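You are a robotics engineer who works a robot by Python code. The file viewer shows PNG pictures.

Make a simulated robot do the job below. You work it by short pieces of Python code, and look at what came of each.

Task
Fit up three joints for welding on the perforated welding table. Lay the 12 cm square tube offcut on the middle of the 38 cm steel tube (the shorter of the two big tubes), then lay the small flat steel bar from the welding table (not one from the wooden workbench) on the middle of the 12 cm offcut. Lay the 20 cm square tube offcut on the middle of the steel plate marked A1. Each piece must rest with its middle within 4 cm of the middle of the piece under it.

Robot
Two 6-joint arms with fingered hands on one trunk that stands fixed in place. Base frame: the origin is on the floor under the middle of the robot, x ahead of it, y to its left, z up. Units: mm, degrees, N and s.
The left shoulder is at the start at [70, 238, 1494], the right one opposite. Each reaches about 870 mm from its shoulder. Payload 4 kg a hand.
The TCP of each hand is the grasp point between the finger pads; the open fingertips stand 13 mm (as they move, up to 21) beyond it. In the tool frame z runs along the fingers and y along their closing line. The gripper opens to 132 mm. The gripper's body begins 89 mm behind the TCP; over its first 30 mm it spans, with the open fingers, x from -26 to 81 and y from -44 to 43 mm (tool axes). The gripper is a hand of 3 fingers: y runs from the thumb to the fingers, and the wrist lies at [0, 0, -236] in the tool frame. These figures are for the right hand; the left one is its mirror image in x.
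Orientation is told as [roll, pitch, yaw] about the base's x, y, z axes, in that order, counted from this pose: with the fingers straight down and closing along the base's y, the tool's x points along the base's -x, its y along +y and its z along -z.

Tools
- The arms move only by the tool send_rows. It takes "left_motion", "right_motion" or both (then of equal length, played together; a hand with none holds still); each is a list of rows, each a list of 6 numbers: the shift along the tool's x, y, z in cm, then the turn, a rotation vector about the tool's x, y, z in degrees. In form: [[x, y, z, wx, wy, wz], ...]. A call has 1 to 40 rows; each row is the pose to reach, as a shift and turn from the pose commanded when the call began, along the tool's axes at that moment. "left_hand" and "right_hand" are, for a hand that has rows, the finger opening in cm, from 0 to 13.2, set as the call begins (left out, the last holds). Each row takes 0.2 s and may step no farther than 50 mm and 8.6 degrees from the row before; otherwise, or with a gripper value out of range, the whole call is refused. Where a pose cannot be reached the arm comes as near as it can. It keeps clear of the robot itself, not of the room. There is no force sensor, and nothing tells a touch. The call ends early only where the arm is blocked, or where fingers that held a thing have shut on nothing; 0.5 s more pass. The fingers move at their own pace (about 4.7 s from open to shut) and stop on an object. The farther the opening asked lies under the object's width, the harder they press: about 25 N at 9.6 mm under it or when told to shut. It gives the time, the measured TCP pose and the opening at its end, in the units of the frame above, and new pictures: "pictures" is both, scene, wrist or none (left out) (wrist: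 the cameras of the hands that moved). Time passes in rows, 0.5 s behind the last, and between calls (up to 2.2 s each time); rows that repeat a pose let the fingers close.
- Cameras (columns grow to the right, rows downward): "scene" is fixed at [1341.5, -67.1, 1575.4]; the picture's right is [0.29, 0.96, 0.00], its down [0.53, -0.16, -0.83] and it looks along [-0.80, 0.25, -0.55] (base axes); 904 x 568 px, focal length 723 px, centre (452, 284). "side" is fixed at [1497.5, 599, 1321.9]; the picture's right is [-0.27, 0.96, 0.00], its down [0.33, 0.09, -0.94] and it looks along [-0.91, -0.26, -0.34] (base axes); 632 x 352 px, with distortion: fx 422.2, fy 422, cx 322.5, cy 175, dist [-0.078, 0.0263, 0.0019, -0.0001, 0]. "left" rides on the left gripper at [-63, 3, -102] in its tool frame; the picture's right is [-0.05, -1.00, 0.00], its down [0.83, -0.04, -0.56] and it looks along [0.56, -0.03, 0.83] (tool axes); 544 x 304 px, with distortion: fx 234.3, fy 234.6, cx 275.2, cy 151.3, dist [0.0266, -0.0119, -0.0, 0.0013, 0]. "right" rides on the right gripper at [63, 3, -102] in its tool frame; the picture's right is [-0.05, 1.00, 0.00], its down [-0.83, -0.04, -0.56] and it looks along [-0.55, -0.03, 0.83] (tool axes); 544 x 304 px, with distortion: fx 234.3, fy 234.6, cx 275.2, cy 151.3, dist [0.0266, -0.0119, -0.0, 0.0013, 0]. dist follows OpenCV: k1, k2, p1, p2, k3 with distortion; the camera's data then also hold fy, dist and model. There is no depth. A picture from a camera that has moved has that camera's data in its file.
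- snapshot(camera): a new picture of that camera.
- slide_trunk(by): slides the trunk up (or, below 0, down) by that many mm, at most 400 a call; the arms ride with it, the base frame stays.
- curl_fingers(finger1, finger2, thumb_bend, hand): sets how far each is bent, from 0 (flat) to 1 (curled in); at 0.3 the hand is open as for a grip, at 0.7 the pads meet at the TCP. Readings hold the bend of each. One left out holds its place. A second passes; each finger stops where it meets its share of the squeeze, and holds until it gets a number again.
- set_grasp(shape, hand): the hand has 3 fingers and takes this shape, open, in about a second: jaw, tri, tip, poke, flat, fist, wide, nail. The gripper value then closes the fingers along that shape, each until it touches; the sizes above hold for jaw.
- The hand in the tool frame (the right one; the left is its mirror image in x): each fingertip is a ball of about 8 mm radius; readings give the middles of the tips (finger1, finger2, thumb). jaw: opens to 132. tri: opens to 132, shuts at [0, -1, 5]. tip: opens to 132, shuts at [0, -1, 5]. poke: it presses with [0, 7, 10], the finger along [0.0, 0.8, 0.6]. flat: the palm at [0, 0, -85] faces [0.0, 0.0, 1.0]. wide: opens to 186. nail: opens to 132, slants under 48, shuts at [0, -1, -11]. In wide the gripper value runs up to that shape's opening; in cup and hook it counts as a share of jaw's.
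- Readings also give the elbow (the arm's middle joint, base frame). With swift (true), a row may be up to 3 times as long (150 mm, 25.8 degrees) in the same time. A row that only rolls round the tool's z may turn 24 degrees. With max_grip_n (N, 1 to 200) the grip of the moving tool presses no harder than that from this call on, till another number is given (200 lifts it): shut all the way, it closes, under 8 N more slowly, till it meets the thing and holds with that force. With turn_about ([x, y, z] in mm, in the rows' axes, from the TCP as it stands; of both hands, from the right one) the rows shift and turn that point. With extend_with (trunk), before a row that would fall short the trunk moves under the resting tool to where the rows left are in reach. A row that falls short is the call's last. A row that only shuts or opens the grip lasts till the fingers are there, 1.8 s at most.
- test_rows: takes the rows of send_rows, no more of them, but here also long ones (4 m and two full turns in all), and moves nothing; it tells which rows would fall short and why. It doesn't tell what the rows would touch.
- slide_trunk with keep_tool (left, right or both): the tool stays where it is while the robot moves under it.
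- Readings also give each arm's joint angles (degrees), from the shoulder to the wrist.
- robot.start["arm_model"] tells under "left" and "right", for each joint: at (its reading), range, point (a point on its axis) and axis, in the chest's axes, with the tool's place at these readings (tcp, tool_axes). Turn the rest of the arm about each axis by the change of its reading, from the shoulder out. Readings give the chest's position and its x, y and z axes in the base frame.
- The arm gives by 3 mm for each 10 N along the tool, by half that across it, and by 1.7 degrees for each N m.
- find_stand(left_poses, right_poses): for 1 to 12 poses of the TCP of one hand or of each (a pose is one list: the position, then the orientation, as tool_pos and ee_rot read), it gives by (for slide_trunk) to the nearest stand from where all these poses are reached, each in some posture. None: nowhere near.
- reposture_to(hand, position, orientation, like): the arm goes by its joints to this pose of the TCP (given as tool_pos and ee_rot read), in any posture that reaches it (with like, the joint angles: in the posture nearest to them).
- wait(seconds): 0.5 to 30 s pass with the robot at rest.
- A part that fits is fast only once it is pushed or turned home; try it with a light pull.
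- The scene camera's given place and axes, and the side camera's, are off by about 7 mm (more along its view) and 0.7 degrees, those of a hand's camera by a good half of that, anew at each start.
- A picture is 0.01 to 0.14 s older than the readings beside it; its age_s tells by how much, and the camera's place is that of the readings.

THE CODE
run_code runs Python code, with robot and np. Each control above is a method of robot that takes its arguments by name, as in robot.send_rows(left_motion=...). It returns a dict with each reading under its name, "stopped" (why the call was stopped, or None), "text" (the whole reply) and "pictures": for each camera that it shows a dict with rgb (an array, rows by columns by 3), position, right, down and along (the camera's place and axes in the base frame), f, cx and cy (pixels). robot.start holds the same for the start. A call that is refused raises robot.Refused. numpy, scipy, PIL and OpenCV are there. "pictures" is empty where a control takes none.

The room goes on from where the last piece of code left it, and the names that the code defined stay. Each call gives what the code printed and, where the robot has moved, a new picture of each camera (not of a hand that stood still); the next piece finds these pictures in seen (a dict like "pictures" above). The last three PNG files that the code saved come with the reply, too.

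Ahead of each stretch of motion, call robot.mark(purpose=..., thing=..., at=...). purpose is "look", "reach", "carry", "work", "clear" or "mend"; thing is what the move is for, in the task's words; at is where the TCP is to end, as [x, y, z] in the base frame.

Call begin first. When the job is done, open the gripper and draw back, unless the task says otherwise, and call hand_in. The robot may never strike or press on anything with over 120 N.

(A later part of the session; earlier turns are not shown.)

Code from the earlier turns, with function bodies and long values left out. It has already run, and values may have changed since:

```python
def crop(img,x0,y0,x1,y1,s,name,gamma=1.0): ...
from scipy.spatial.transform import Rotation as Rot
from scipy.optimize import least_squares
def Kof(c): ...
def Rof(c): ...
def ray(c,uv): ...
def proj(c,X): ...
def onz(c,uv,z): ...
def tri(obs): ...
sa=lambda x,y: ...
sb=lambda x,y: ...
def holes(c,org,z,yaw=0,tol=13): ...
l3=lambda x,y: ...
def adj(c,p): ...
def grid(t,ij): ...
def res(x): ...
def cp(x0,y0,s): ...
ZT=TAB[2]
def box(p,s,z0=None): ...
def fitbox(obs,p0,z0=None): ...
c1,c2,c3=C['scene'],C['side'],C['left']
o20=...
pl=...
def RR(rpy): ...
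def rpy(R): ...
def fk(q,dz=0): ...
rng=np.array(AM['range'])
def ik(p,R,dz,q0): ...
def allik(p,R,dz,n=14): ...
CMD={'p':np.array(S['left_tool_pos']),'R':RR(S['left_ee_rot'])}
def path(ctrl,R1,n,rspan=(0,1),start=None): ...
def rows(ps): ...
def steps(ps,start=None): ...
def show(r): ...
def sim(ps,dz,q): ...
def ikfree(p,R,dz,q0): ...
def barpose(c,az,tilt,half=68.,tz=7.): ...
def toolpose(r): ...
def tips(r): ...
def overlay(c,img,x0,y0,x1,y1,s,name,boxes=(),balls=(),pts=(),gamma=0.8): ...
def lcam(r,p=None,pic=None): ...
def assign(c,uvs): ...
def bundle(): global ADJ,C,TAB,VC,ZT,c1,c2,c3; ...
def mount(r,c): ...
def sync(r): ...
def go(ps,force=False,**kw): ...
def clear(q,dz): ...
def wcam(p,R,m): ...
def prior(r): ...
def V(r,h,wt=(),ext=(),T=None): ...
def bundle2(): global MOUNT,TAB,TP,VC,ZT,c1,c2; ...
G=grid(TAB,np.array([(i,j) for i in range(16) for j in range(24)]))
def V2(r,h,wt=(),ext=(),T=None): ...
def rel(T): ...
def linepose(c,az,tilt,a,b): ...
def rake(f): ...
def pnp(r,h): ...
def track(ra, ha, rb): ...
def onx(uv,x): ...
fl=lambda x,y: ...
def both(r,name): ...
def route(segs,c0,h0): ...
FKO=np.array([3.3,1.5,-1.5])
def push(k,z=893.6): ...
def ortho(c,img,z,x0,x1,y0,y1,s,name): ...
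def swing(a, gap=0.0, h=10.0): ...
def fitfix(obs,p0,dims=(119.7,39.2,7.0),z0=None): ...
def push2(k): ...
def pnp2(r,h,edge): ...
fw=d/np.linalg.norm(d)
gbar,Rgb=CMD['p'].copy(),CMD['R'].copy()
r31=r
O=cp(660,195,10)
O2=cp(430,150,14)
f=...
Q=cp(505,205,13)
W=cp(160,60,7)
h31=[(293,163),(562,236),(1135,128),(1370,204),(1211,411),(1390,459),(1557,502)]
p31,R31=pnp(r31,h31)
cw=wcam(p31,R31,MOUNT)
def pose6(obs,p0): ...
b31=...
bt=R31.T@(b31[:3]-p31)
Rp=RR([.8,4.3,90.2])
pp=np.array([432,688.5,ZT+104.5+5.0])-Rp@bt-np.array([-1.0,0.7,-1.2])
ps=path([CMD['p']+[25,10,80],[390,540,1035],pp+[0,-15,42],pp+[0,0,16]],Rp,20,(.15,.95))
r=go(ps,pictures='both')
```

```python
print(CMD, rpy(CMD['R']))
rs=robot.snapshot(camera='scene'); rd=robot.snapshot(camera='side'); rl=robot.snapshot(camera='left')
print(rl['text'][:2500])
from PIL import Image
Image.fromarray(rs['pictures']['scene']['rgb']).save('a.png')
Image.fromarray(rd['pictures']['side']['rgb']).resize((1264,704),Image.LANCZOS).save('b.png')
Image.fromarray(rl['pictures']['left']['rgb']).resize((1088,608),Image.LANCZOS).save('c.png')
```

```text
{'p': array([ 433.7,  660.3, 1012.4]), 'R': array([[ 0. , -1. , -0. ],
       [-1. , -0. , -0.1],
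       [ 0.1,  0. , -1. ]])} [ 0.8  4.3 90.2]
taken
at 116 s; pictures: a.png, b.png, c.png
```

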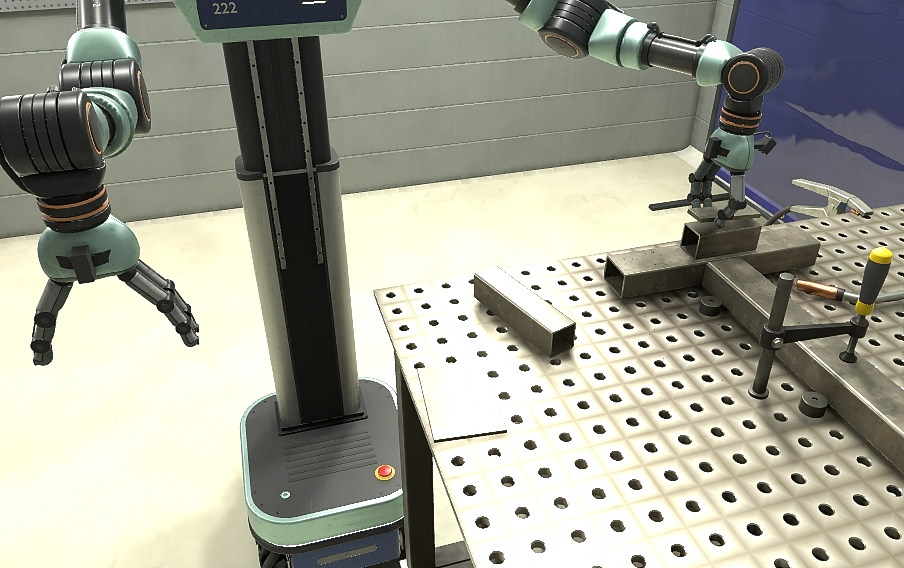

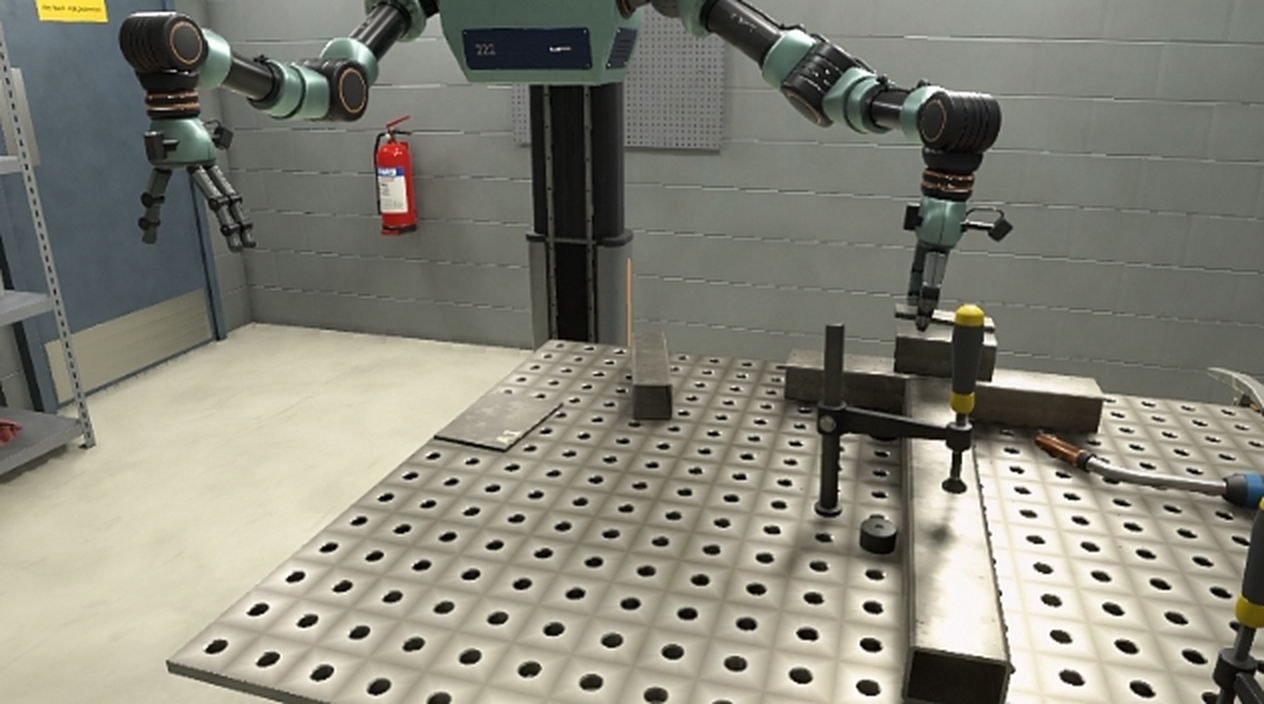

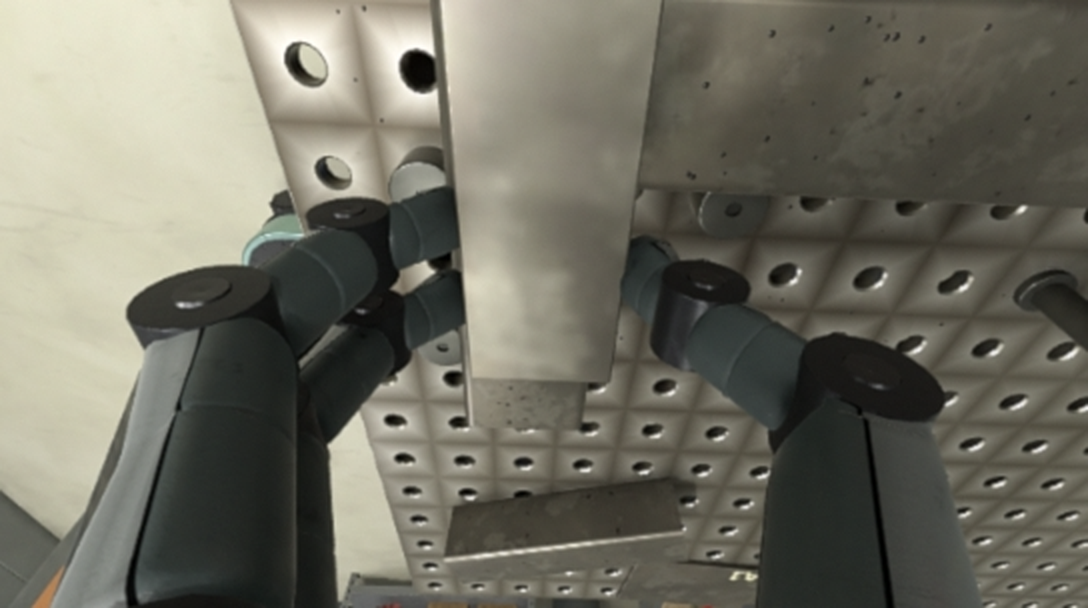

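```python
pp=np.array([432.5,660.8,996.4])
robot.mark(purpose='carry',thing='small flat steel bar',at=pp.tolist())
ps=path([pp],CMD['R'],4)
print(steps(ps))
r=go(ps,pictures='both')
rd=robot.snapshot(camera='side')
crop(r['pictures']['scene']['rgb'],660,170,790,280,8,'a.png',0.7)
crop(rd['pictures']['side']['rgb'],430,125,520,205,10,'b.png',0.7)
```

```text
(np.float64(5.668684540228407), np.float64(0.0))
stopped None | cmd [432.5 660.8 996.4] [ 0.8  4.3 90.2]
   clock 117.5
   left_tool_pos [432.2, 660.7, 996.6]
   left_ee_rot [0.8, 4.3, 90.3]
   left_gripper_width 35.1
   left_fingertips [[-11.6, 25.8, 5.6], [12.6, 25.9, 4.7], [-0.3, -25.8, 3.3]]
   left_joint angles [23.9, 52.9, 0.0, 48.7, 50.2, -89.3, 148.2]
   left_elbow [176.5, 494.6, 1273.0]
   chest position [4.6, 2.1, 1438.5]
  * left joints allow a turn about the tool's z of: [320.0, -20.0]
   sync [432.7 661.6 996. ]
at 117 s; pictures: scene, left, side, a.png, b.png
```

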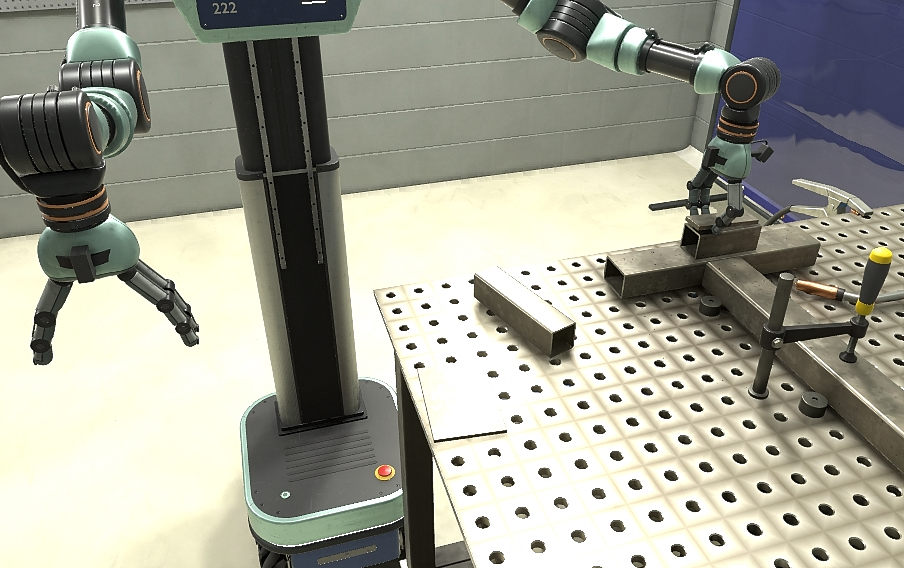

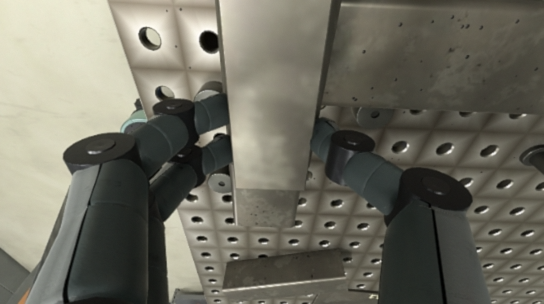

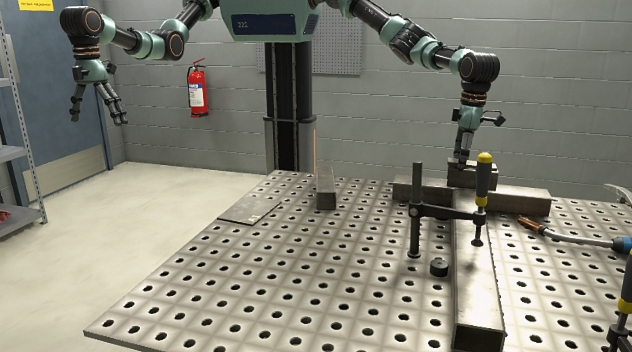

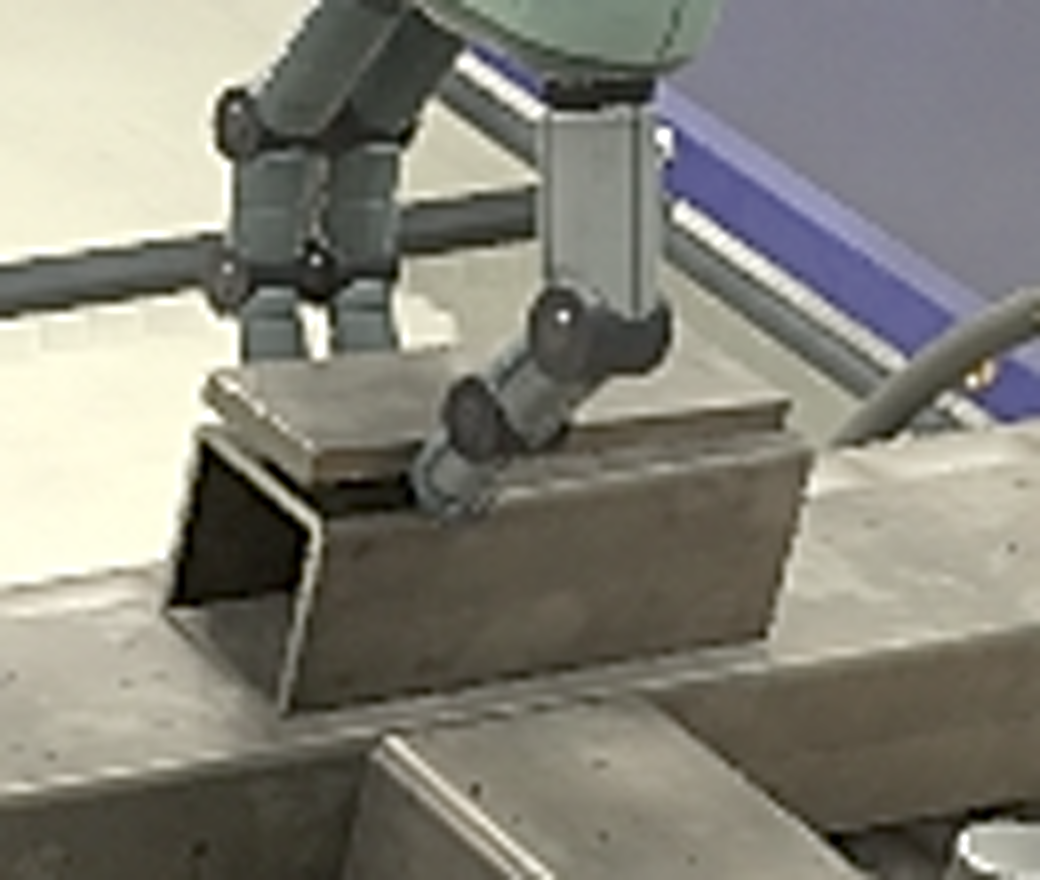

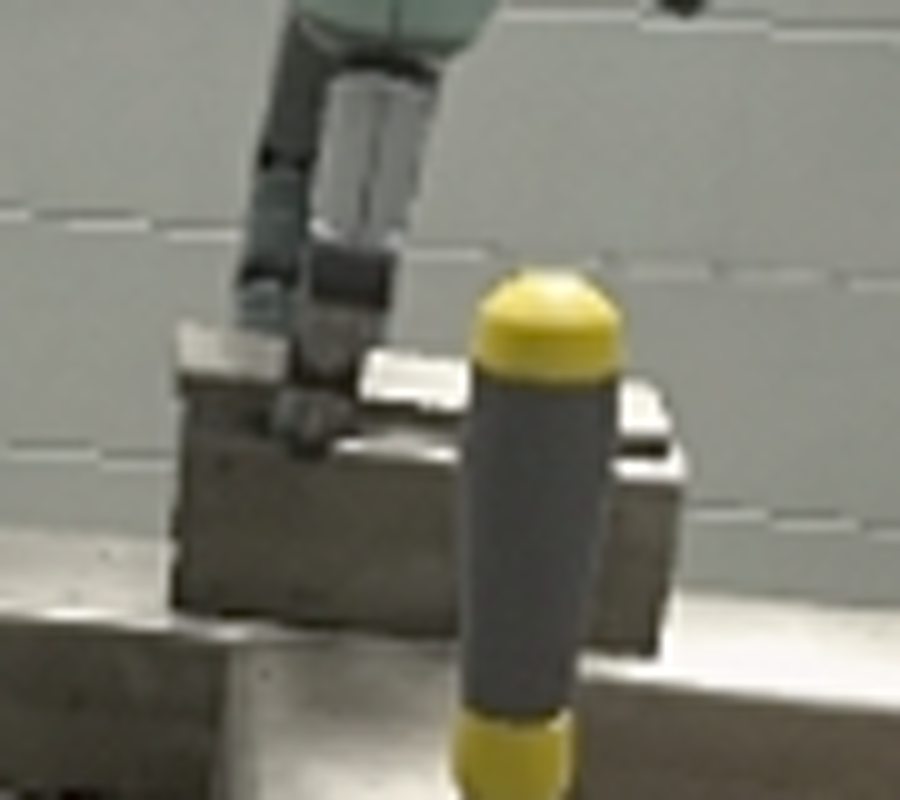

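```python
robot.mark(purpose='clear',thing='small flat steel bar',at=[432.5,655.0,1040.0])
r=go([(CMD['p'].copy(),CMD['R'])],left_hand=7.2,pictures='both')
rd=robot.snapshot(camera='side')
crop(r['pictures']['scene']['rgb'],660,170,790,280,8,'a.png',0.7)
crop(rd['pictures']['side']['rgb'],430,125,520,205,10,'b.png',0.7)
```

```text
stopped None | cmd [432.5 660.8 996.4] [ 0.8  4.3 90.2]
   clock 118.8
   left_tool_pos [432.6, 660.2, 998.0]
   left_ee_rot [0.7, 4.2, 90.1]
   left_gripper_width 71.0
   left_fingertips [[-12.2, 44.4, 5.4], [12.4, 44.1, 5.4], [0.6, -45.5, 4.0]]
   left_joint angles [23.9, 52.8, 0.0, 48.8, 50.1, -89.3, 148.3]
   left_elbow [176.5, 494.6, 1273.0]
   chest position [5.0, 1.8, 1438.4]
  * left joints allow a turn about the tool's z of: [320.0, -20.0]
   sync [433.1 661.6 996.4]
at 119 s; pictures: scene, left, side, a.png, b.png
```

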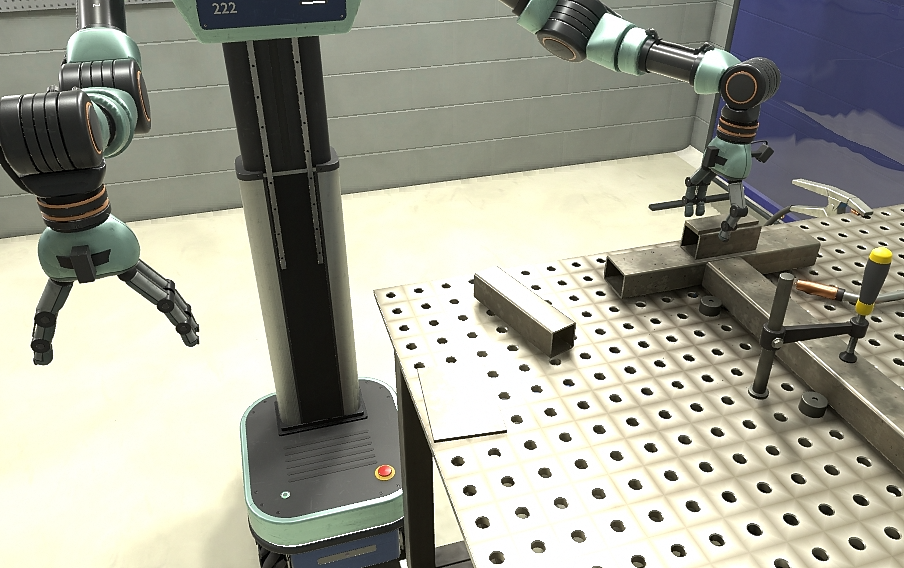

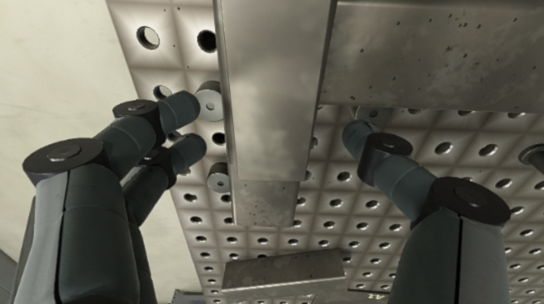

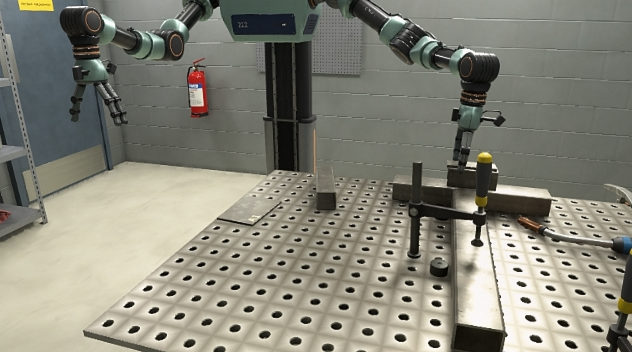

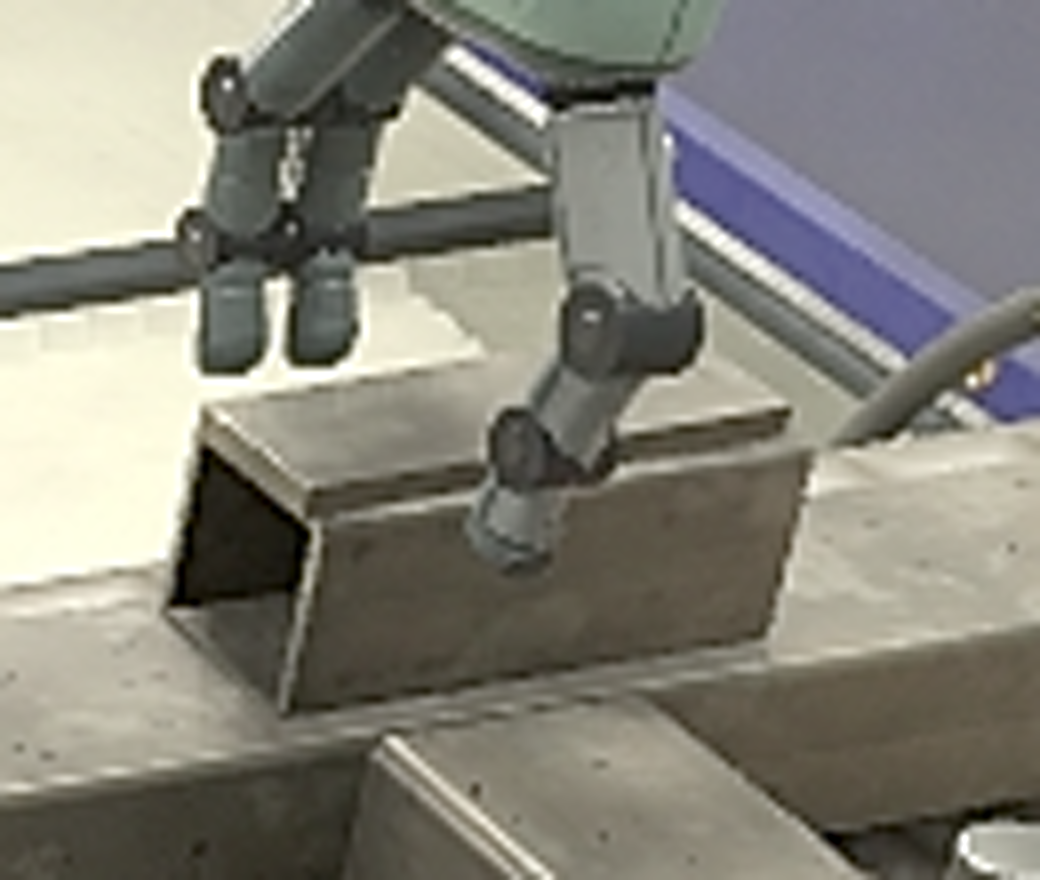

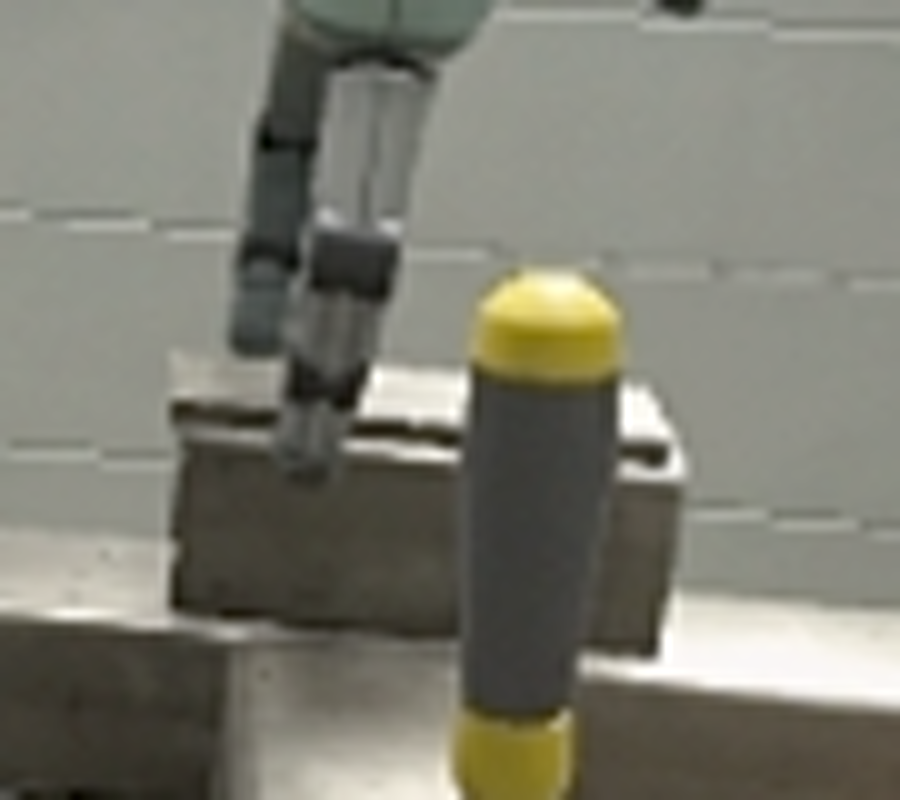

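```python
print('o20',o20,'pl',pl)
S=r['pictures']['scene']['rgb'];D=rd['pictures']['side']['rgb']
overlay(c1,S,400,250,600,460,5,'a.png',boxes=[(o20,ZT),(pl,ZT)],gamma=1.6)
overlay(c2,D,205,155,350,235,8,'b.png',boxes=[(o20,ZT),(pl,ZT)],gamma=1.0)
```

```text
o20 [462.5 313.   17.4 199.8  47.2  49.4] pl [614.9 160.3  -5.6 147.6  98.8   5.7]
at 119 s; pictures: a.png, b.png
```

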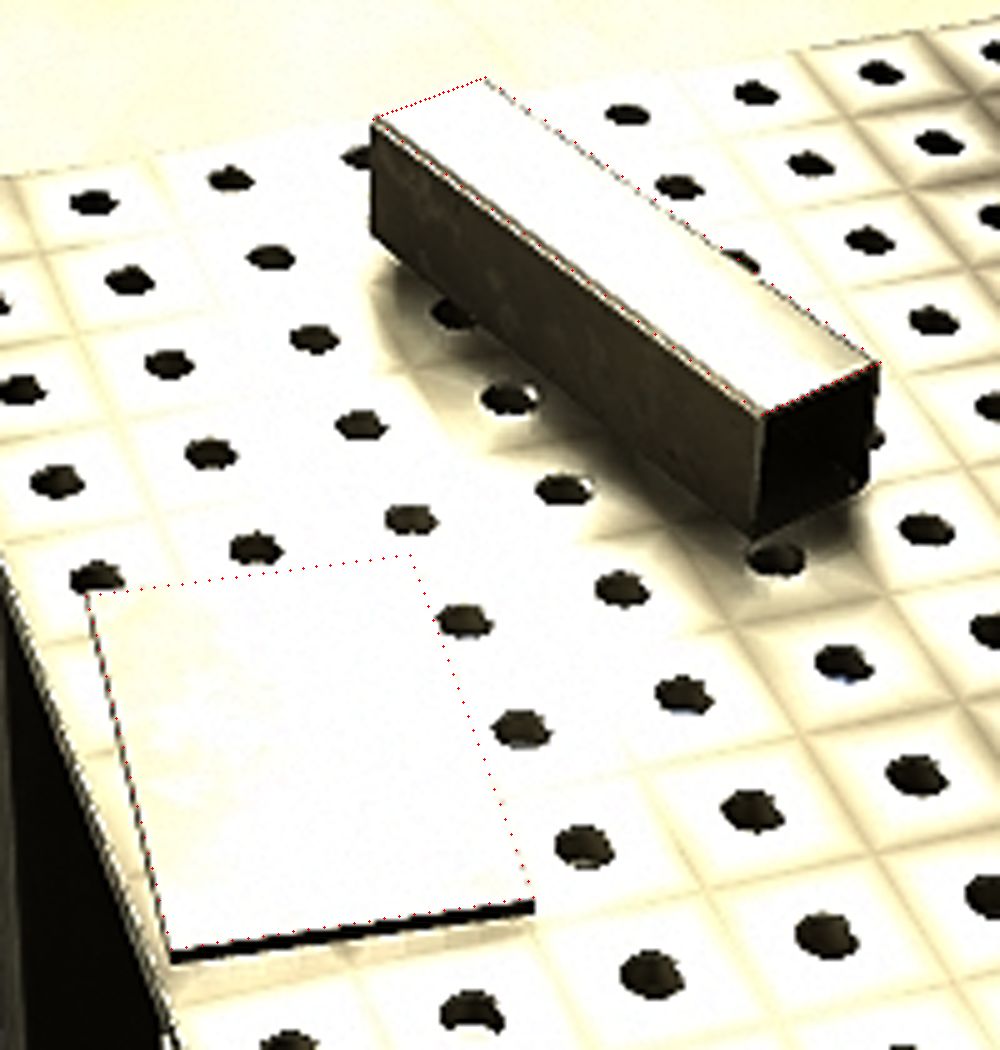

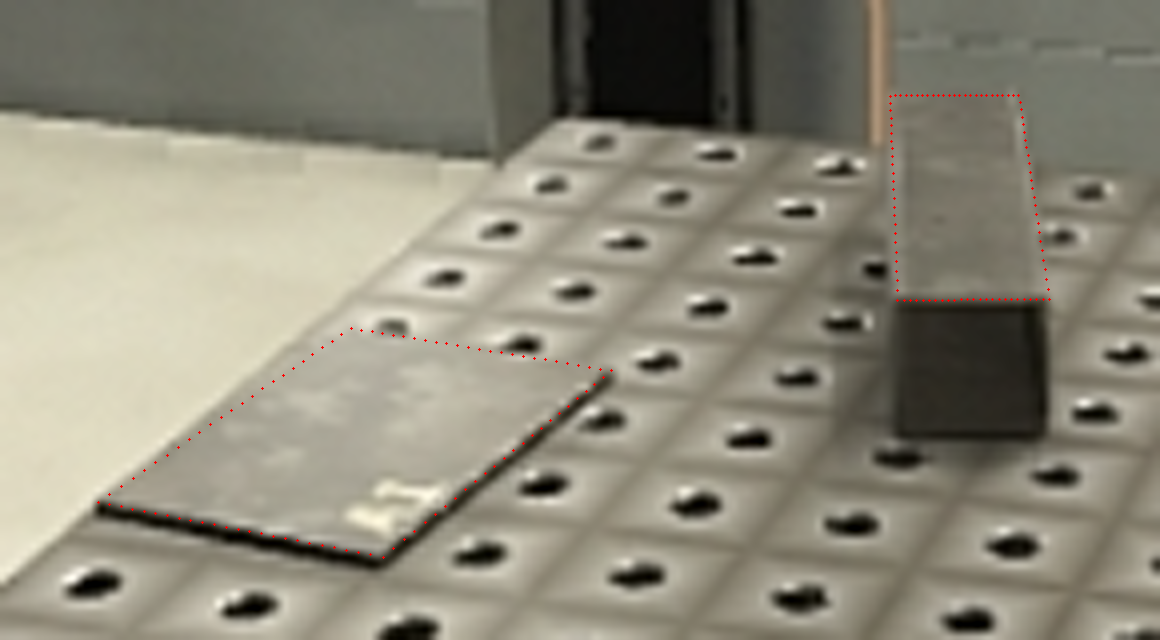

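```python
print(rng, FKO)
q=np.array(r['left_joint angles']);dz=r['chest position'][2]-robot.start['chest position'][2];print(dz)
Rg=RR([0,0,17.4])
pre=np.array([463.0,313.0,952.0])
ps=path([[432.5,652,1028],[440,520,1022],[463,325,995],pre],Rg,16,rspan=(0.14,0.93))
print(steps(ps))
qq=sim([(p-FKO,R) for p,R in ps],dz,q)
print(robot.test_rows(left_motion=np.array(rows(ps)).tolist())['text'])
```

```text
[[ -66.  170.]
 [ -23.  147.]
 [   0.    0.]
 [   2.  144.]
 [-164.  164.]
 [-115.  115.]
 [-172.  172.]] [ 3.3  1.5 -1.5]
-54.5
(np.float64(37.217669229931765), np.float64(8.999238446241622))
[ 429.2  658.1 1001.4] [ 24.6  52.7   0.   48.5  49.6 -89.8 148.2] e0.0 [ 177.4  491.6 1274.6]
[ 429.4  652.3 1010.5] [ 22.7  53.7   0.   52.2  51.4 -91.1 150.5] e0.0 [ 170.1  495.1 1275.4]
[ 430.1  637.8 1020.2] [ 19.3  55.    0.   58.4  54.2 -92.4 154.9] e0.0 [ 158.3  499.3 1275.3]
[ 431.3  614.8 1025.7] [ 15.4  55.8   0.   65.6  56.7 -93.3 159.7] e0.0 [ 146.1  502.  1273.4]
[ 432.9  586.  1026.6] [ 12.1  55.6   0.   72.8  57.4 -94.  158.7] e0.0 [ 136.5  501.3 1268.2]
[ 435.   553.2 1024.6] [  9.7  54.1   0.   79.5  56.3 -95.1 156.4] e0.0 [ 130.7  496.5 1258.9]
[ 438.   517.6 1021.6] [  8.6  51.2   0.   85.5  53.5 -97.1 152.7] e0.0 [ 129.1  486.4 1244.6]
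[ 441.6  480.8 1017.6] [  8.4  46.7   0.   90.5  49.  -99.9 147.7] e0.0 [ 131.3  470.  1225.8]
[ 445.5  444.1 1013.1] [   8.8   41.     0.    94.4   43.3 -103.1  141.4] e0.0 [ 136.1  447.2 1204.6]
[ 449.6  408.9 1008.2] [   9.4   34.7    0.    97.3   36.9 -106.1  134. ] e0.0 [ 142.1  419.4 1184. ]
[ 453.3  376.9 1001.2] [   9.9   28.4    0.    99.    30.2 -108.3  126.1] e0.0 [ 147.2  389.  1166.1]
[456.3 349.8 991.5] [   9.9   22.6    0.    99.5   23.9 -109.   118.4] e0.0 [ 150.   359.8 1152.5]
[458.4 329.6 979.4] [   9.7   18.     0.    99.1   18.8 -108.4  111.7] e0.0 [ 150.2  336.  1143.5]
[459.4 317.6 966.6] [   9.4   15.2    0.    97.8   15.7 -106.9  109.6] e0.0 [ 149.2  321.1 1138.6]
[459.7 312.6 957. ] [   9.1   14.     0.    96.7   14.3 -105.6  109.1] e0.0 [ 148.   314.3 1136.5]
[459.7 311.5 953.5] [   9.    13.7    0.    96.3   14.  -105.   108.9] e0.0 [ 147.5  312.5 1135.9]
every row is in reach
left fingertips at the last pose, as now bent (base frame): [[461.0, 359.0, 946.0], [438.0, 352.0, 947.0], [476.0, 270.0, 948.0]]
at 119 s; pictures: scene, side
```

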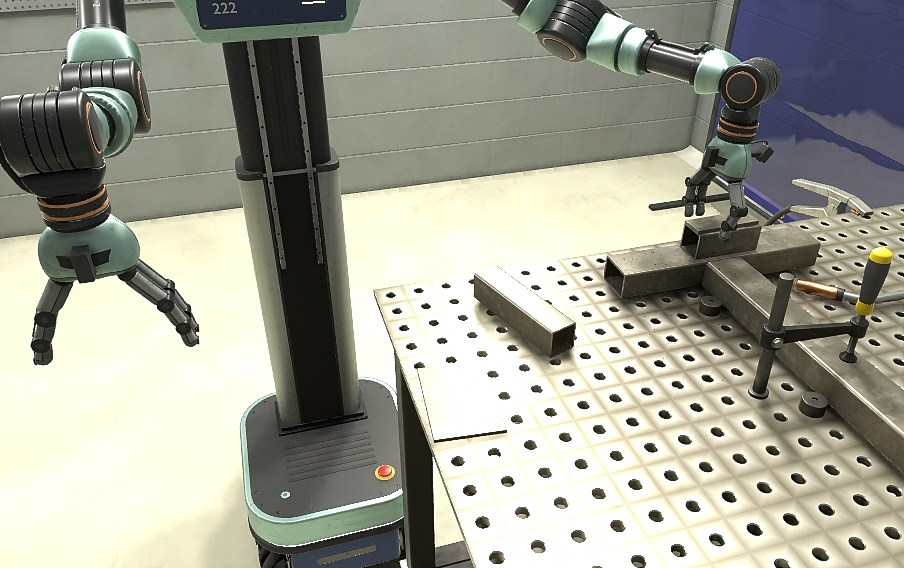

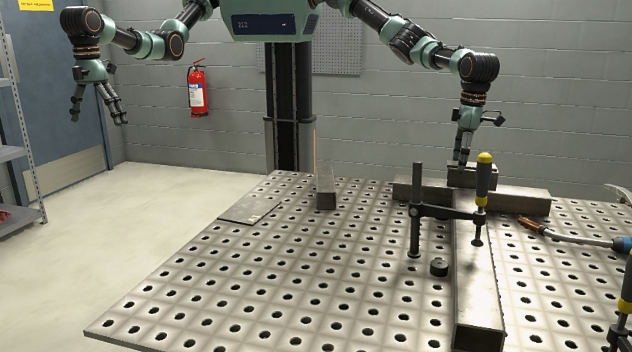

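```python
g20=np.array([462.8,313.1,912.0])
ps=path([[432.5,654,1030],[440,520,1022],[462.8,313.1,1000],[462.8,313.1,935],g20],Rg,20,rspan=(0.125,0.85))
print(steps(ps))
for p,R in ps: print(p,rpy(R))
assert steps(ps)[1]<8.55
robot.mark(purpose='reach',thing='20 cm square tube offcut',at=g20.tolist())
r=go(ps,pictures='both')
rd=robot.snapshot(camera='side')
crop(r['pictures']['scene']['rgb'],440,200,620,380,5,'a.png',1.0)
crop(rd['pictures']['side']['rgb'],285,130,375,220,10,'b.png',0.8)
L=r['pictures']['left']['rgb'];pw,Rw=prior(r)
overlay(wcam(pw,Rw,MOUNT),L,0,0,544,304,2,'c.png',boxes=[(o20,ZT)],pts=G.reshape(-1,3) if G.shape[-1]==3 else ())
```

```text
(np.float64(33.94696768843178), np.float64(7.863059457555979))
[432.5 660.2 999. ] [ 0.8  4.3 90.2]
[ 432.6  657.  1006.3] [ 0.8  4.3 90.2]
[ 433.   648.2 1015.7] [ 0.8  4.3 90.2]
[ 433.8  632.  1022.9] [ 0.8  4.3 90.2]
[ 435.   610.2 1026.2] [ 0.7  4.2 88. ]
[ 436.4  584.4 1025.8] [ 0.4  3.9 82. ]
[ 438.3  555.5 1023.9] [ 0.2  3.6 75.3]
[ 440.8  524.2 1021.4] [-0.   3.2 68. ]
[ 443.7  491.4 1018.5] [-0.2  2.7 60.4]
[ 447.   457.7 1015.2] [-0.3  2.2 52.5]
[ 450.6  424.1 1011.8] [-0.4  1.7 44.7]
[ 454.2  391.5 1007.8] [-0.3  1.2 37. ]
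[ 457.5  360.8 1001.7] [-0.3  0.7 29.7]
[460.5 333.6 992.2] [-0.1  0.3 23. ]
[462.6 314.7 975.3] [ 0.   0.  17.4]
[462.8 313.1 953.4] [ 0.   0.  17.4]
[462.8 313.1 935.7] [ 0.   0.  17.4]
[462.8 313.1 922.6] [ 0.   0.  17.4]
[462.8 313.1 914.7] [ 0.   0.  17.4]
[462.8 313.1 912. ] [ 0.   0.  17.4]
stopped None | cmd [462.8 313.1 912. ] [ 0.   0.  17.4]
   clock 124.0
   left_tool_pos [464.1, 313.6, 911.1]
   left_ee_rot [-0.1, -0.1, 17.3]
   left_gripper_width 71.5
   left_fingertips [[-12.2, 44.4, 5.4], [12.4, 44.1, 5.4], [0.6, -45.5, 4.0]]
   left_joint angles [7.8, 12.6, 0.0, 90.4, 12.6, -97.9, 107.3]
   left_elbow [139.2, 308.9, 1132.3]
   chest position [4.3, 0.0, 1437.5]
  * left joints allow a turn about the tool's z of: [280.0, -60.0]
   sync [462.8 313.7 912. ]
at 124 s; pictures: scene, left, side, a.png, b.png, c.png
```

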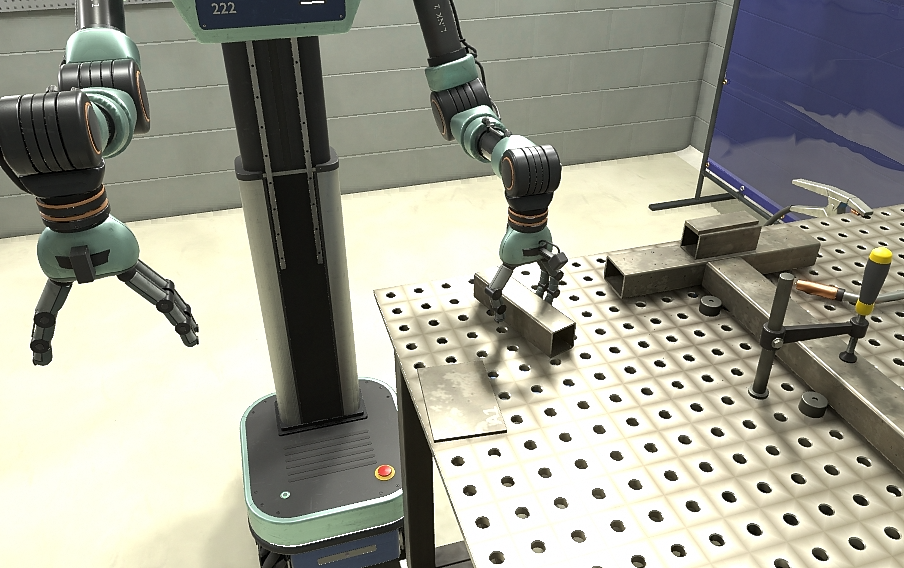

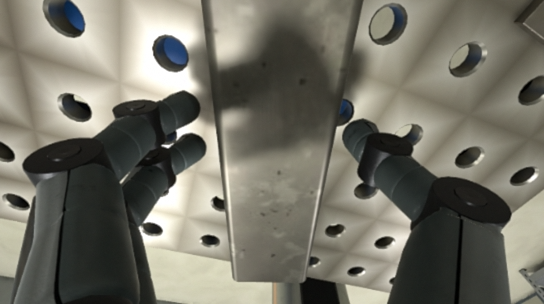

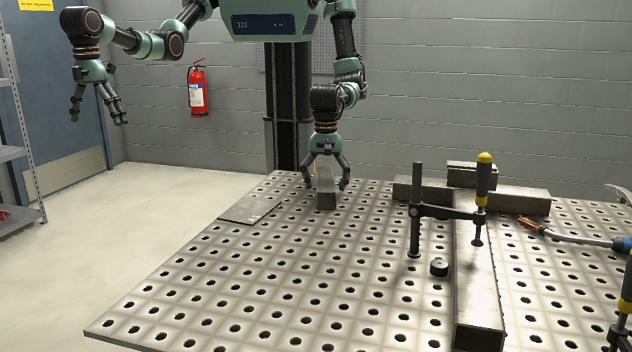

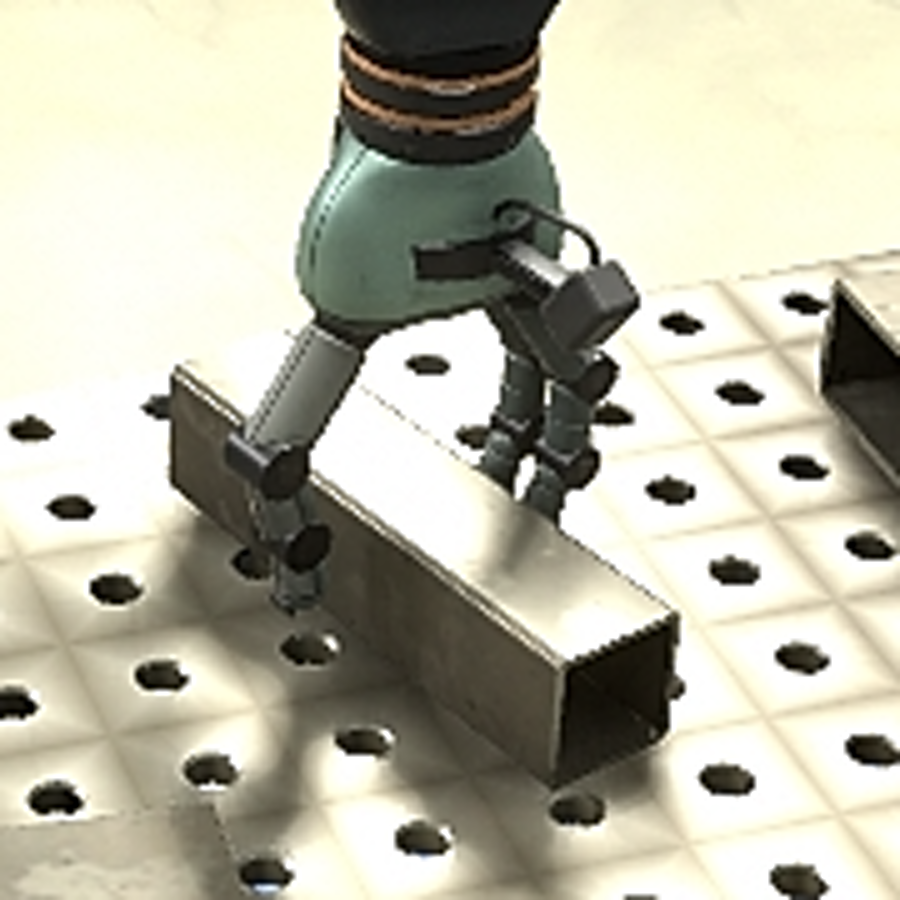

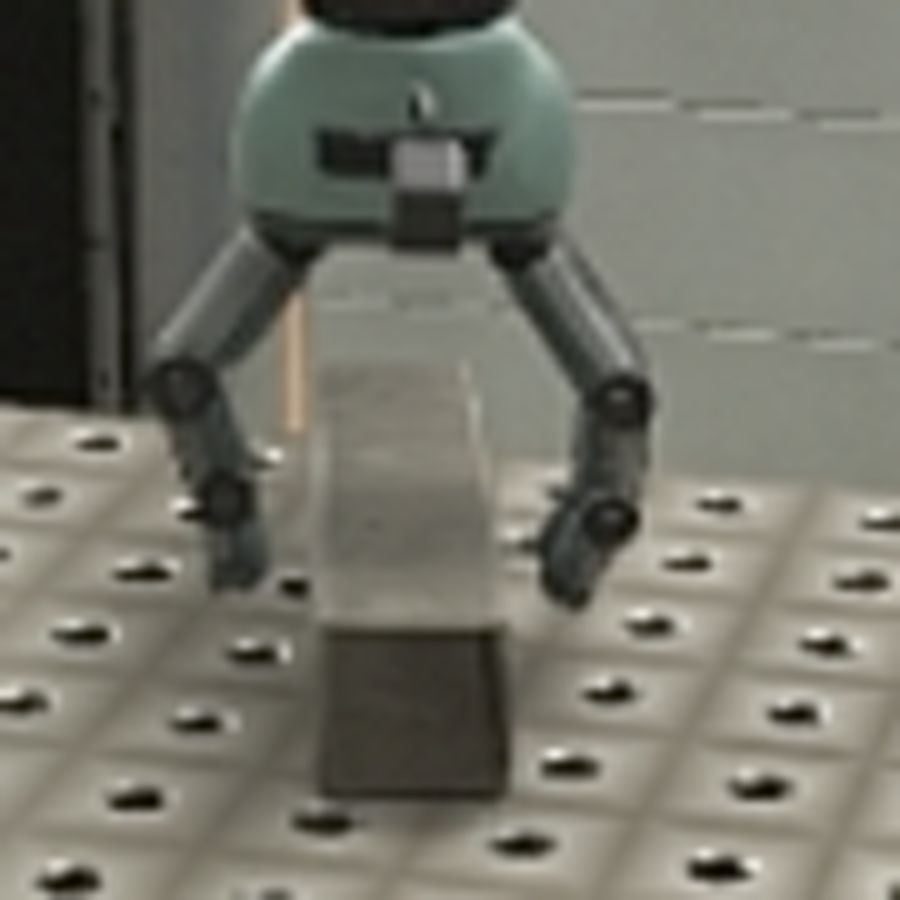

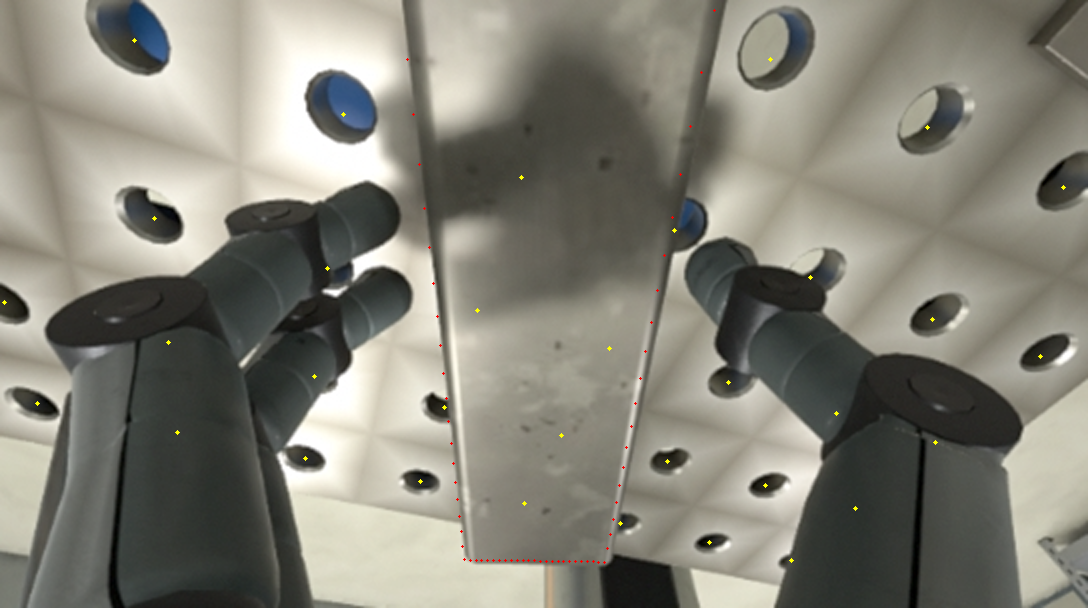

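```python
r=go([(CMD['p'].copy(),CMD['R'])],left_hand=0,max_grip_n=200,pictures='both')
S=r['pictures']['scene']['rgb']
overlay(c1,S,400,250,600,460,5,'a.png',boxes=[(o20,ZT),(pl,ZT)],gamma=1.0)
Rq=RR([0,0,-5.6]);place=np.array([pl[0],pl[1],912.0+6.0])
ps=path([[462.8,313.1,960],[pl[0],pl[1],968],place+[0,0,4]],Rq,13,rspan=(0.12,0.88))
print(steps(ps))
qq=sim([(p-FKO,R) for p,R in ps],dz,np.array(r['left_joint angles']))
print(robot.test_rows(left_motion=np.array(rows(ps)).tolist())['text'])
```

```text
stopped None | cmd [462.8 313.1 912. ] [ 0.   0.  17.4]
   clock 125.8
   left_tool_pos [462.7, 313.0, 910.2]
   left_ee_rot [-0.1, -0.1, 17.3]
   left_gripper_width 45.0
   left_fingertips [[-12.1, 30.7, 5.3], [11.9, 29.9, 4.8], [0.2, -30.5, 4.1]]
   left_joint angles [7.9, 12.5, 0.0, 90.2, 12.6, -97.8, 107.3]
   left_elbow [144.0, 307.1, 1132.4]
   chest position [4.7, -0.4, 1437.5]
  * left joints allow a turn about the tool's z of: [280.0, -60.0]
   sync [462.6 313.4 912.1]
(np.float64(31.235186932629553), np.float64(3.6478205866742495))
[459.6 311.5 917.3] [  8.2  12.4   0.   90.8  12.5 -98.9 107.6] e0.0 [ 143.5  305.9 1133.3]
[461.5 309.6 928. ] [   8.7   12.4    0.    92.2   12.5 -100.8  107.9] e0.0 [ 146.2  305.6 1133.9]
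[469. 302. 942.] [  10.3   11.2    0.    92.9   11.3 -103.2  107.8] e0.0 [ 155.2  299.2 1135. ]
[483.3 287.7 953.4] [  13.2    8.6    0.    91.7    8.6 -104.9  104.8] e0.0 [ 170.9  284.6 1137.2]
[502.1 268.8 960.7] [  16.8    5.1    0.    88.6    5.1 -105.4  101.1] e0.0 [ 190.2  265.4 1141.9]
[523.3 247.5 964.5] [  20.7    1.6    0.    84.     1.5 -104.7   97.6] e0.0 [ 210.7  245.7 1149.8]
[545.3 225.4 965.8] [  24.9   -1.6    0.    78.    -1.5 -102.9   94.4] e0.0 [ 231.3  227.9 1160.8]
[566.7 203.9 964.7] [  29.1   -4.2    0.    71.1   -3.7 -100.2   91.9] e0.0 [ 251.2  213.4 1174.3]
[585.9 184.6 960.1] [ 33.4  -6.1   0.   63.2  -5.2 -96.7  90.1] e0.0 [ 269.7  202.6 1189.2]
[601.  169.4 950.9] [ 37.3  -7.4   0.   54.8  -5.9 -92.3  88.8] e0.0 [ 285.8  195.8 1204.1]
[609.3 161.1 937.9] [ 40.1  -7.8   0.   47.5  -6.  -87.9  89.7] e0.0 [ 296.9  193.1 1215.3]
[611.5 158.9 927.3] [ 41.4  -7.9   0.   43.4  -5.9 -85.1  90.1] e0.0 [ 301.7  193.  1220.3]
[611.6 158.8 923.5] [ 41.6  -7.8   0.   42.2  -5.9 -84.2  90.2] e0.0 [ 302.8  193.2 1221.5]
every row is in reach
left fingertips at the last pose, as now bent (base frame): [[629.0, 189.0, 917.0], [605.0, 191.0, 917.0], [611.0, 130.0, 918.0]]
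at 126 s; pictures: scene, left, side, a.png
```

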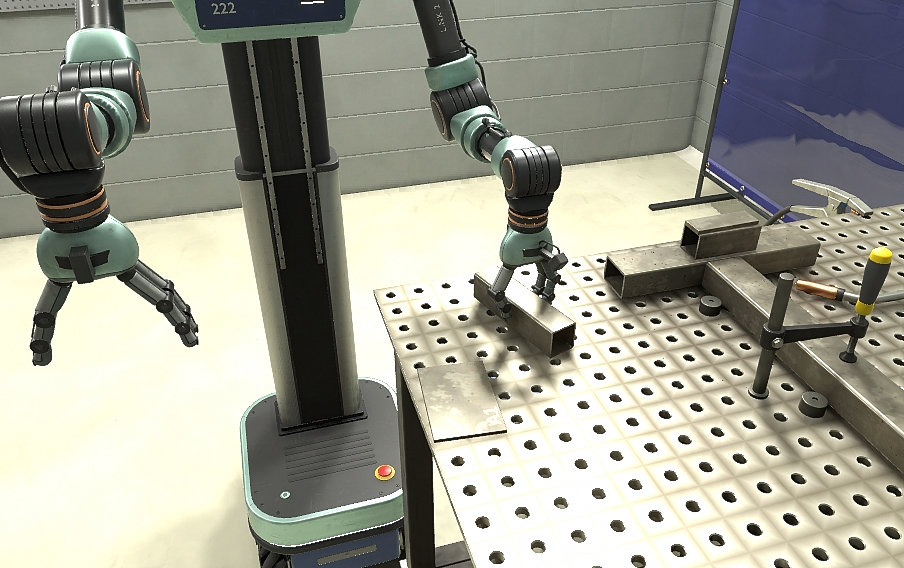

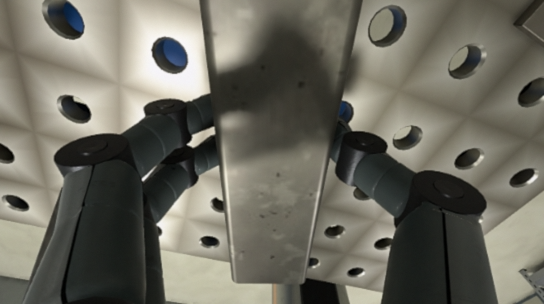

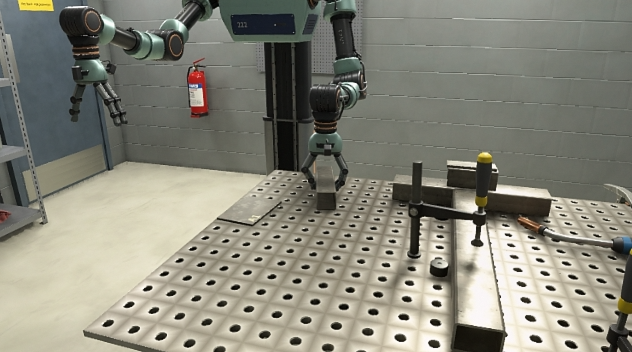

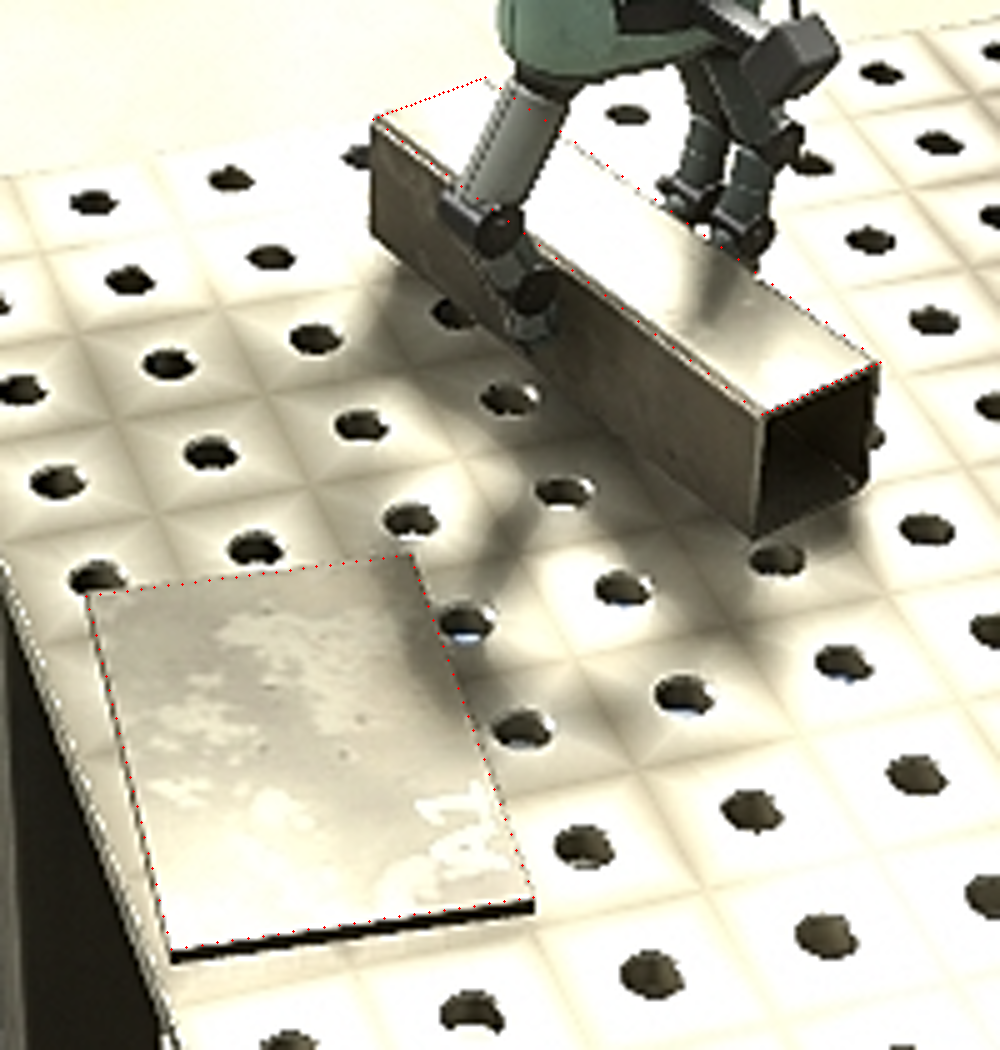

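```python
robot.mark(purpose='carry',thing='20 cm square tube offcut',at=place.tolist())
L0=r['pictures']['left']['rgb'].copy()
ps=path([[462.8,313.1,962],[pl[0],pl[1],966],place+[0,0,12]],Rq,13,rspan=(0.12,0.9))
print(steps(ps))
r=go(ps,pictures='both')
rd=robot.snapshot(camera='side')
S=r['pictures']['scene']['rgb'];D=rd['pictures']['side']['rgb'];L=r['pictures']['left']['rgb']
tgt=np.r_[pl[:3],o20[3:]]
overlay(c1,S,385,280,545,460,5,'a.png',boxes=[(tgt,ZT+6+12-2.5),(pl,ZT)],gamma=1.0)
overlay(c2,D,205,160,305,235,10,'b.png',boxes=[(tgt,ZT+6+12-2.5),(pl,ZT)],gamma=1.0)
pw,Rw=prior(r)
overlay(wcam(pw,Rw,MOUNT),L,0,0,544,304,2,'c.png',boxes=[(tgt,ZT+6+12-2.5),(pl,ZT)],pts=G.reshape(-1,3))
```

```text
(np.float64(30.63994905240522), np.float64(3.554286725477476))
stopped None | cmd [614.9 160.3 930. ] [ 0.   0.  -5.6]
   clock 129.5
   left_tool_pos [613.7, 160.9, 928.6]
   left_ee_rot [-0.2, -0.1, -5.8]
   left_gripper_width 44.9
   left_fingertips [[-12.1, 30.7, 5.3], [11.9, 29.9, 4.8], [0.2, -30.5, 4.1]]
   left_joint angles [39.7, -7.9, 0.0, 47.3, -6.1, -87.0, 89.6]
   left_elbow [295.0, 193.8, 1214.2]
   chest position [6.6, 0.6, 1438.1]
  * left joints allow a turn about the tool's z of: [260.0, -80.0]
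   sync [614.  160.  930.1]
at 129 s; pictures: scene, left, side, a.png, b.png, c.png
```

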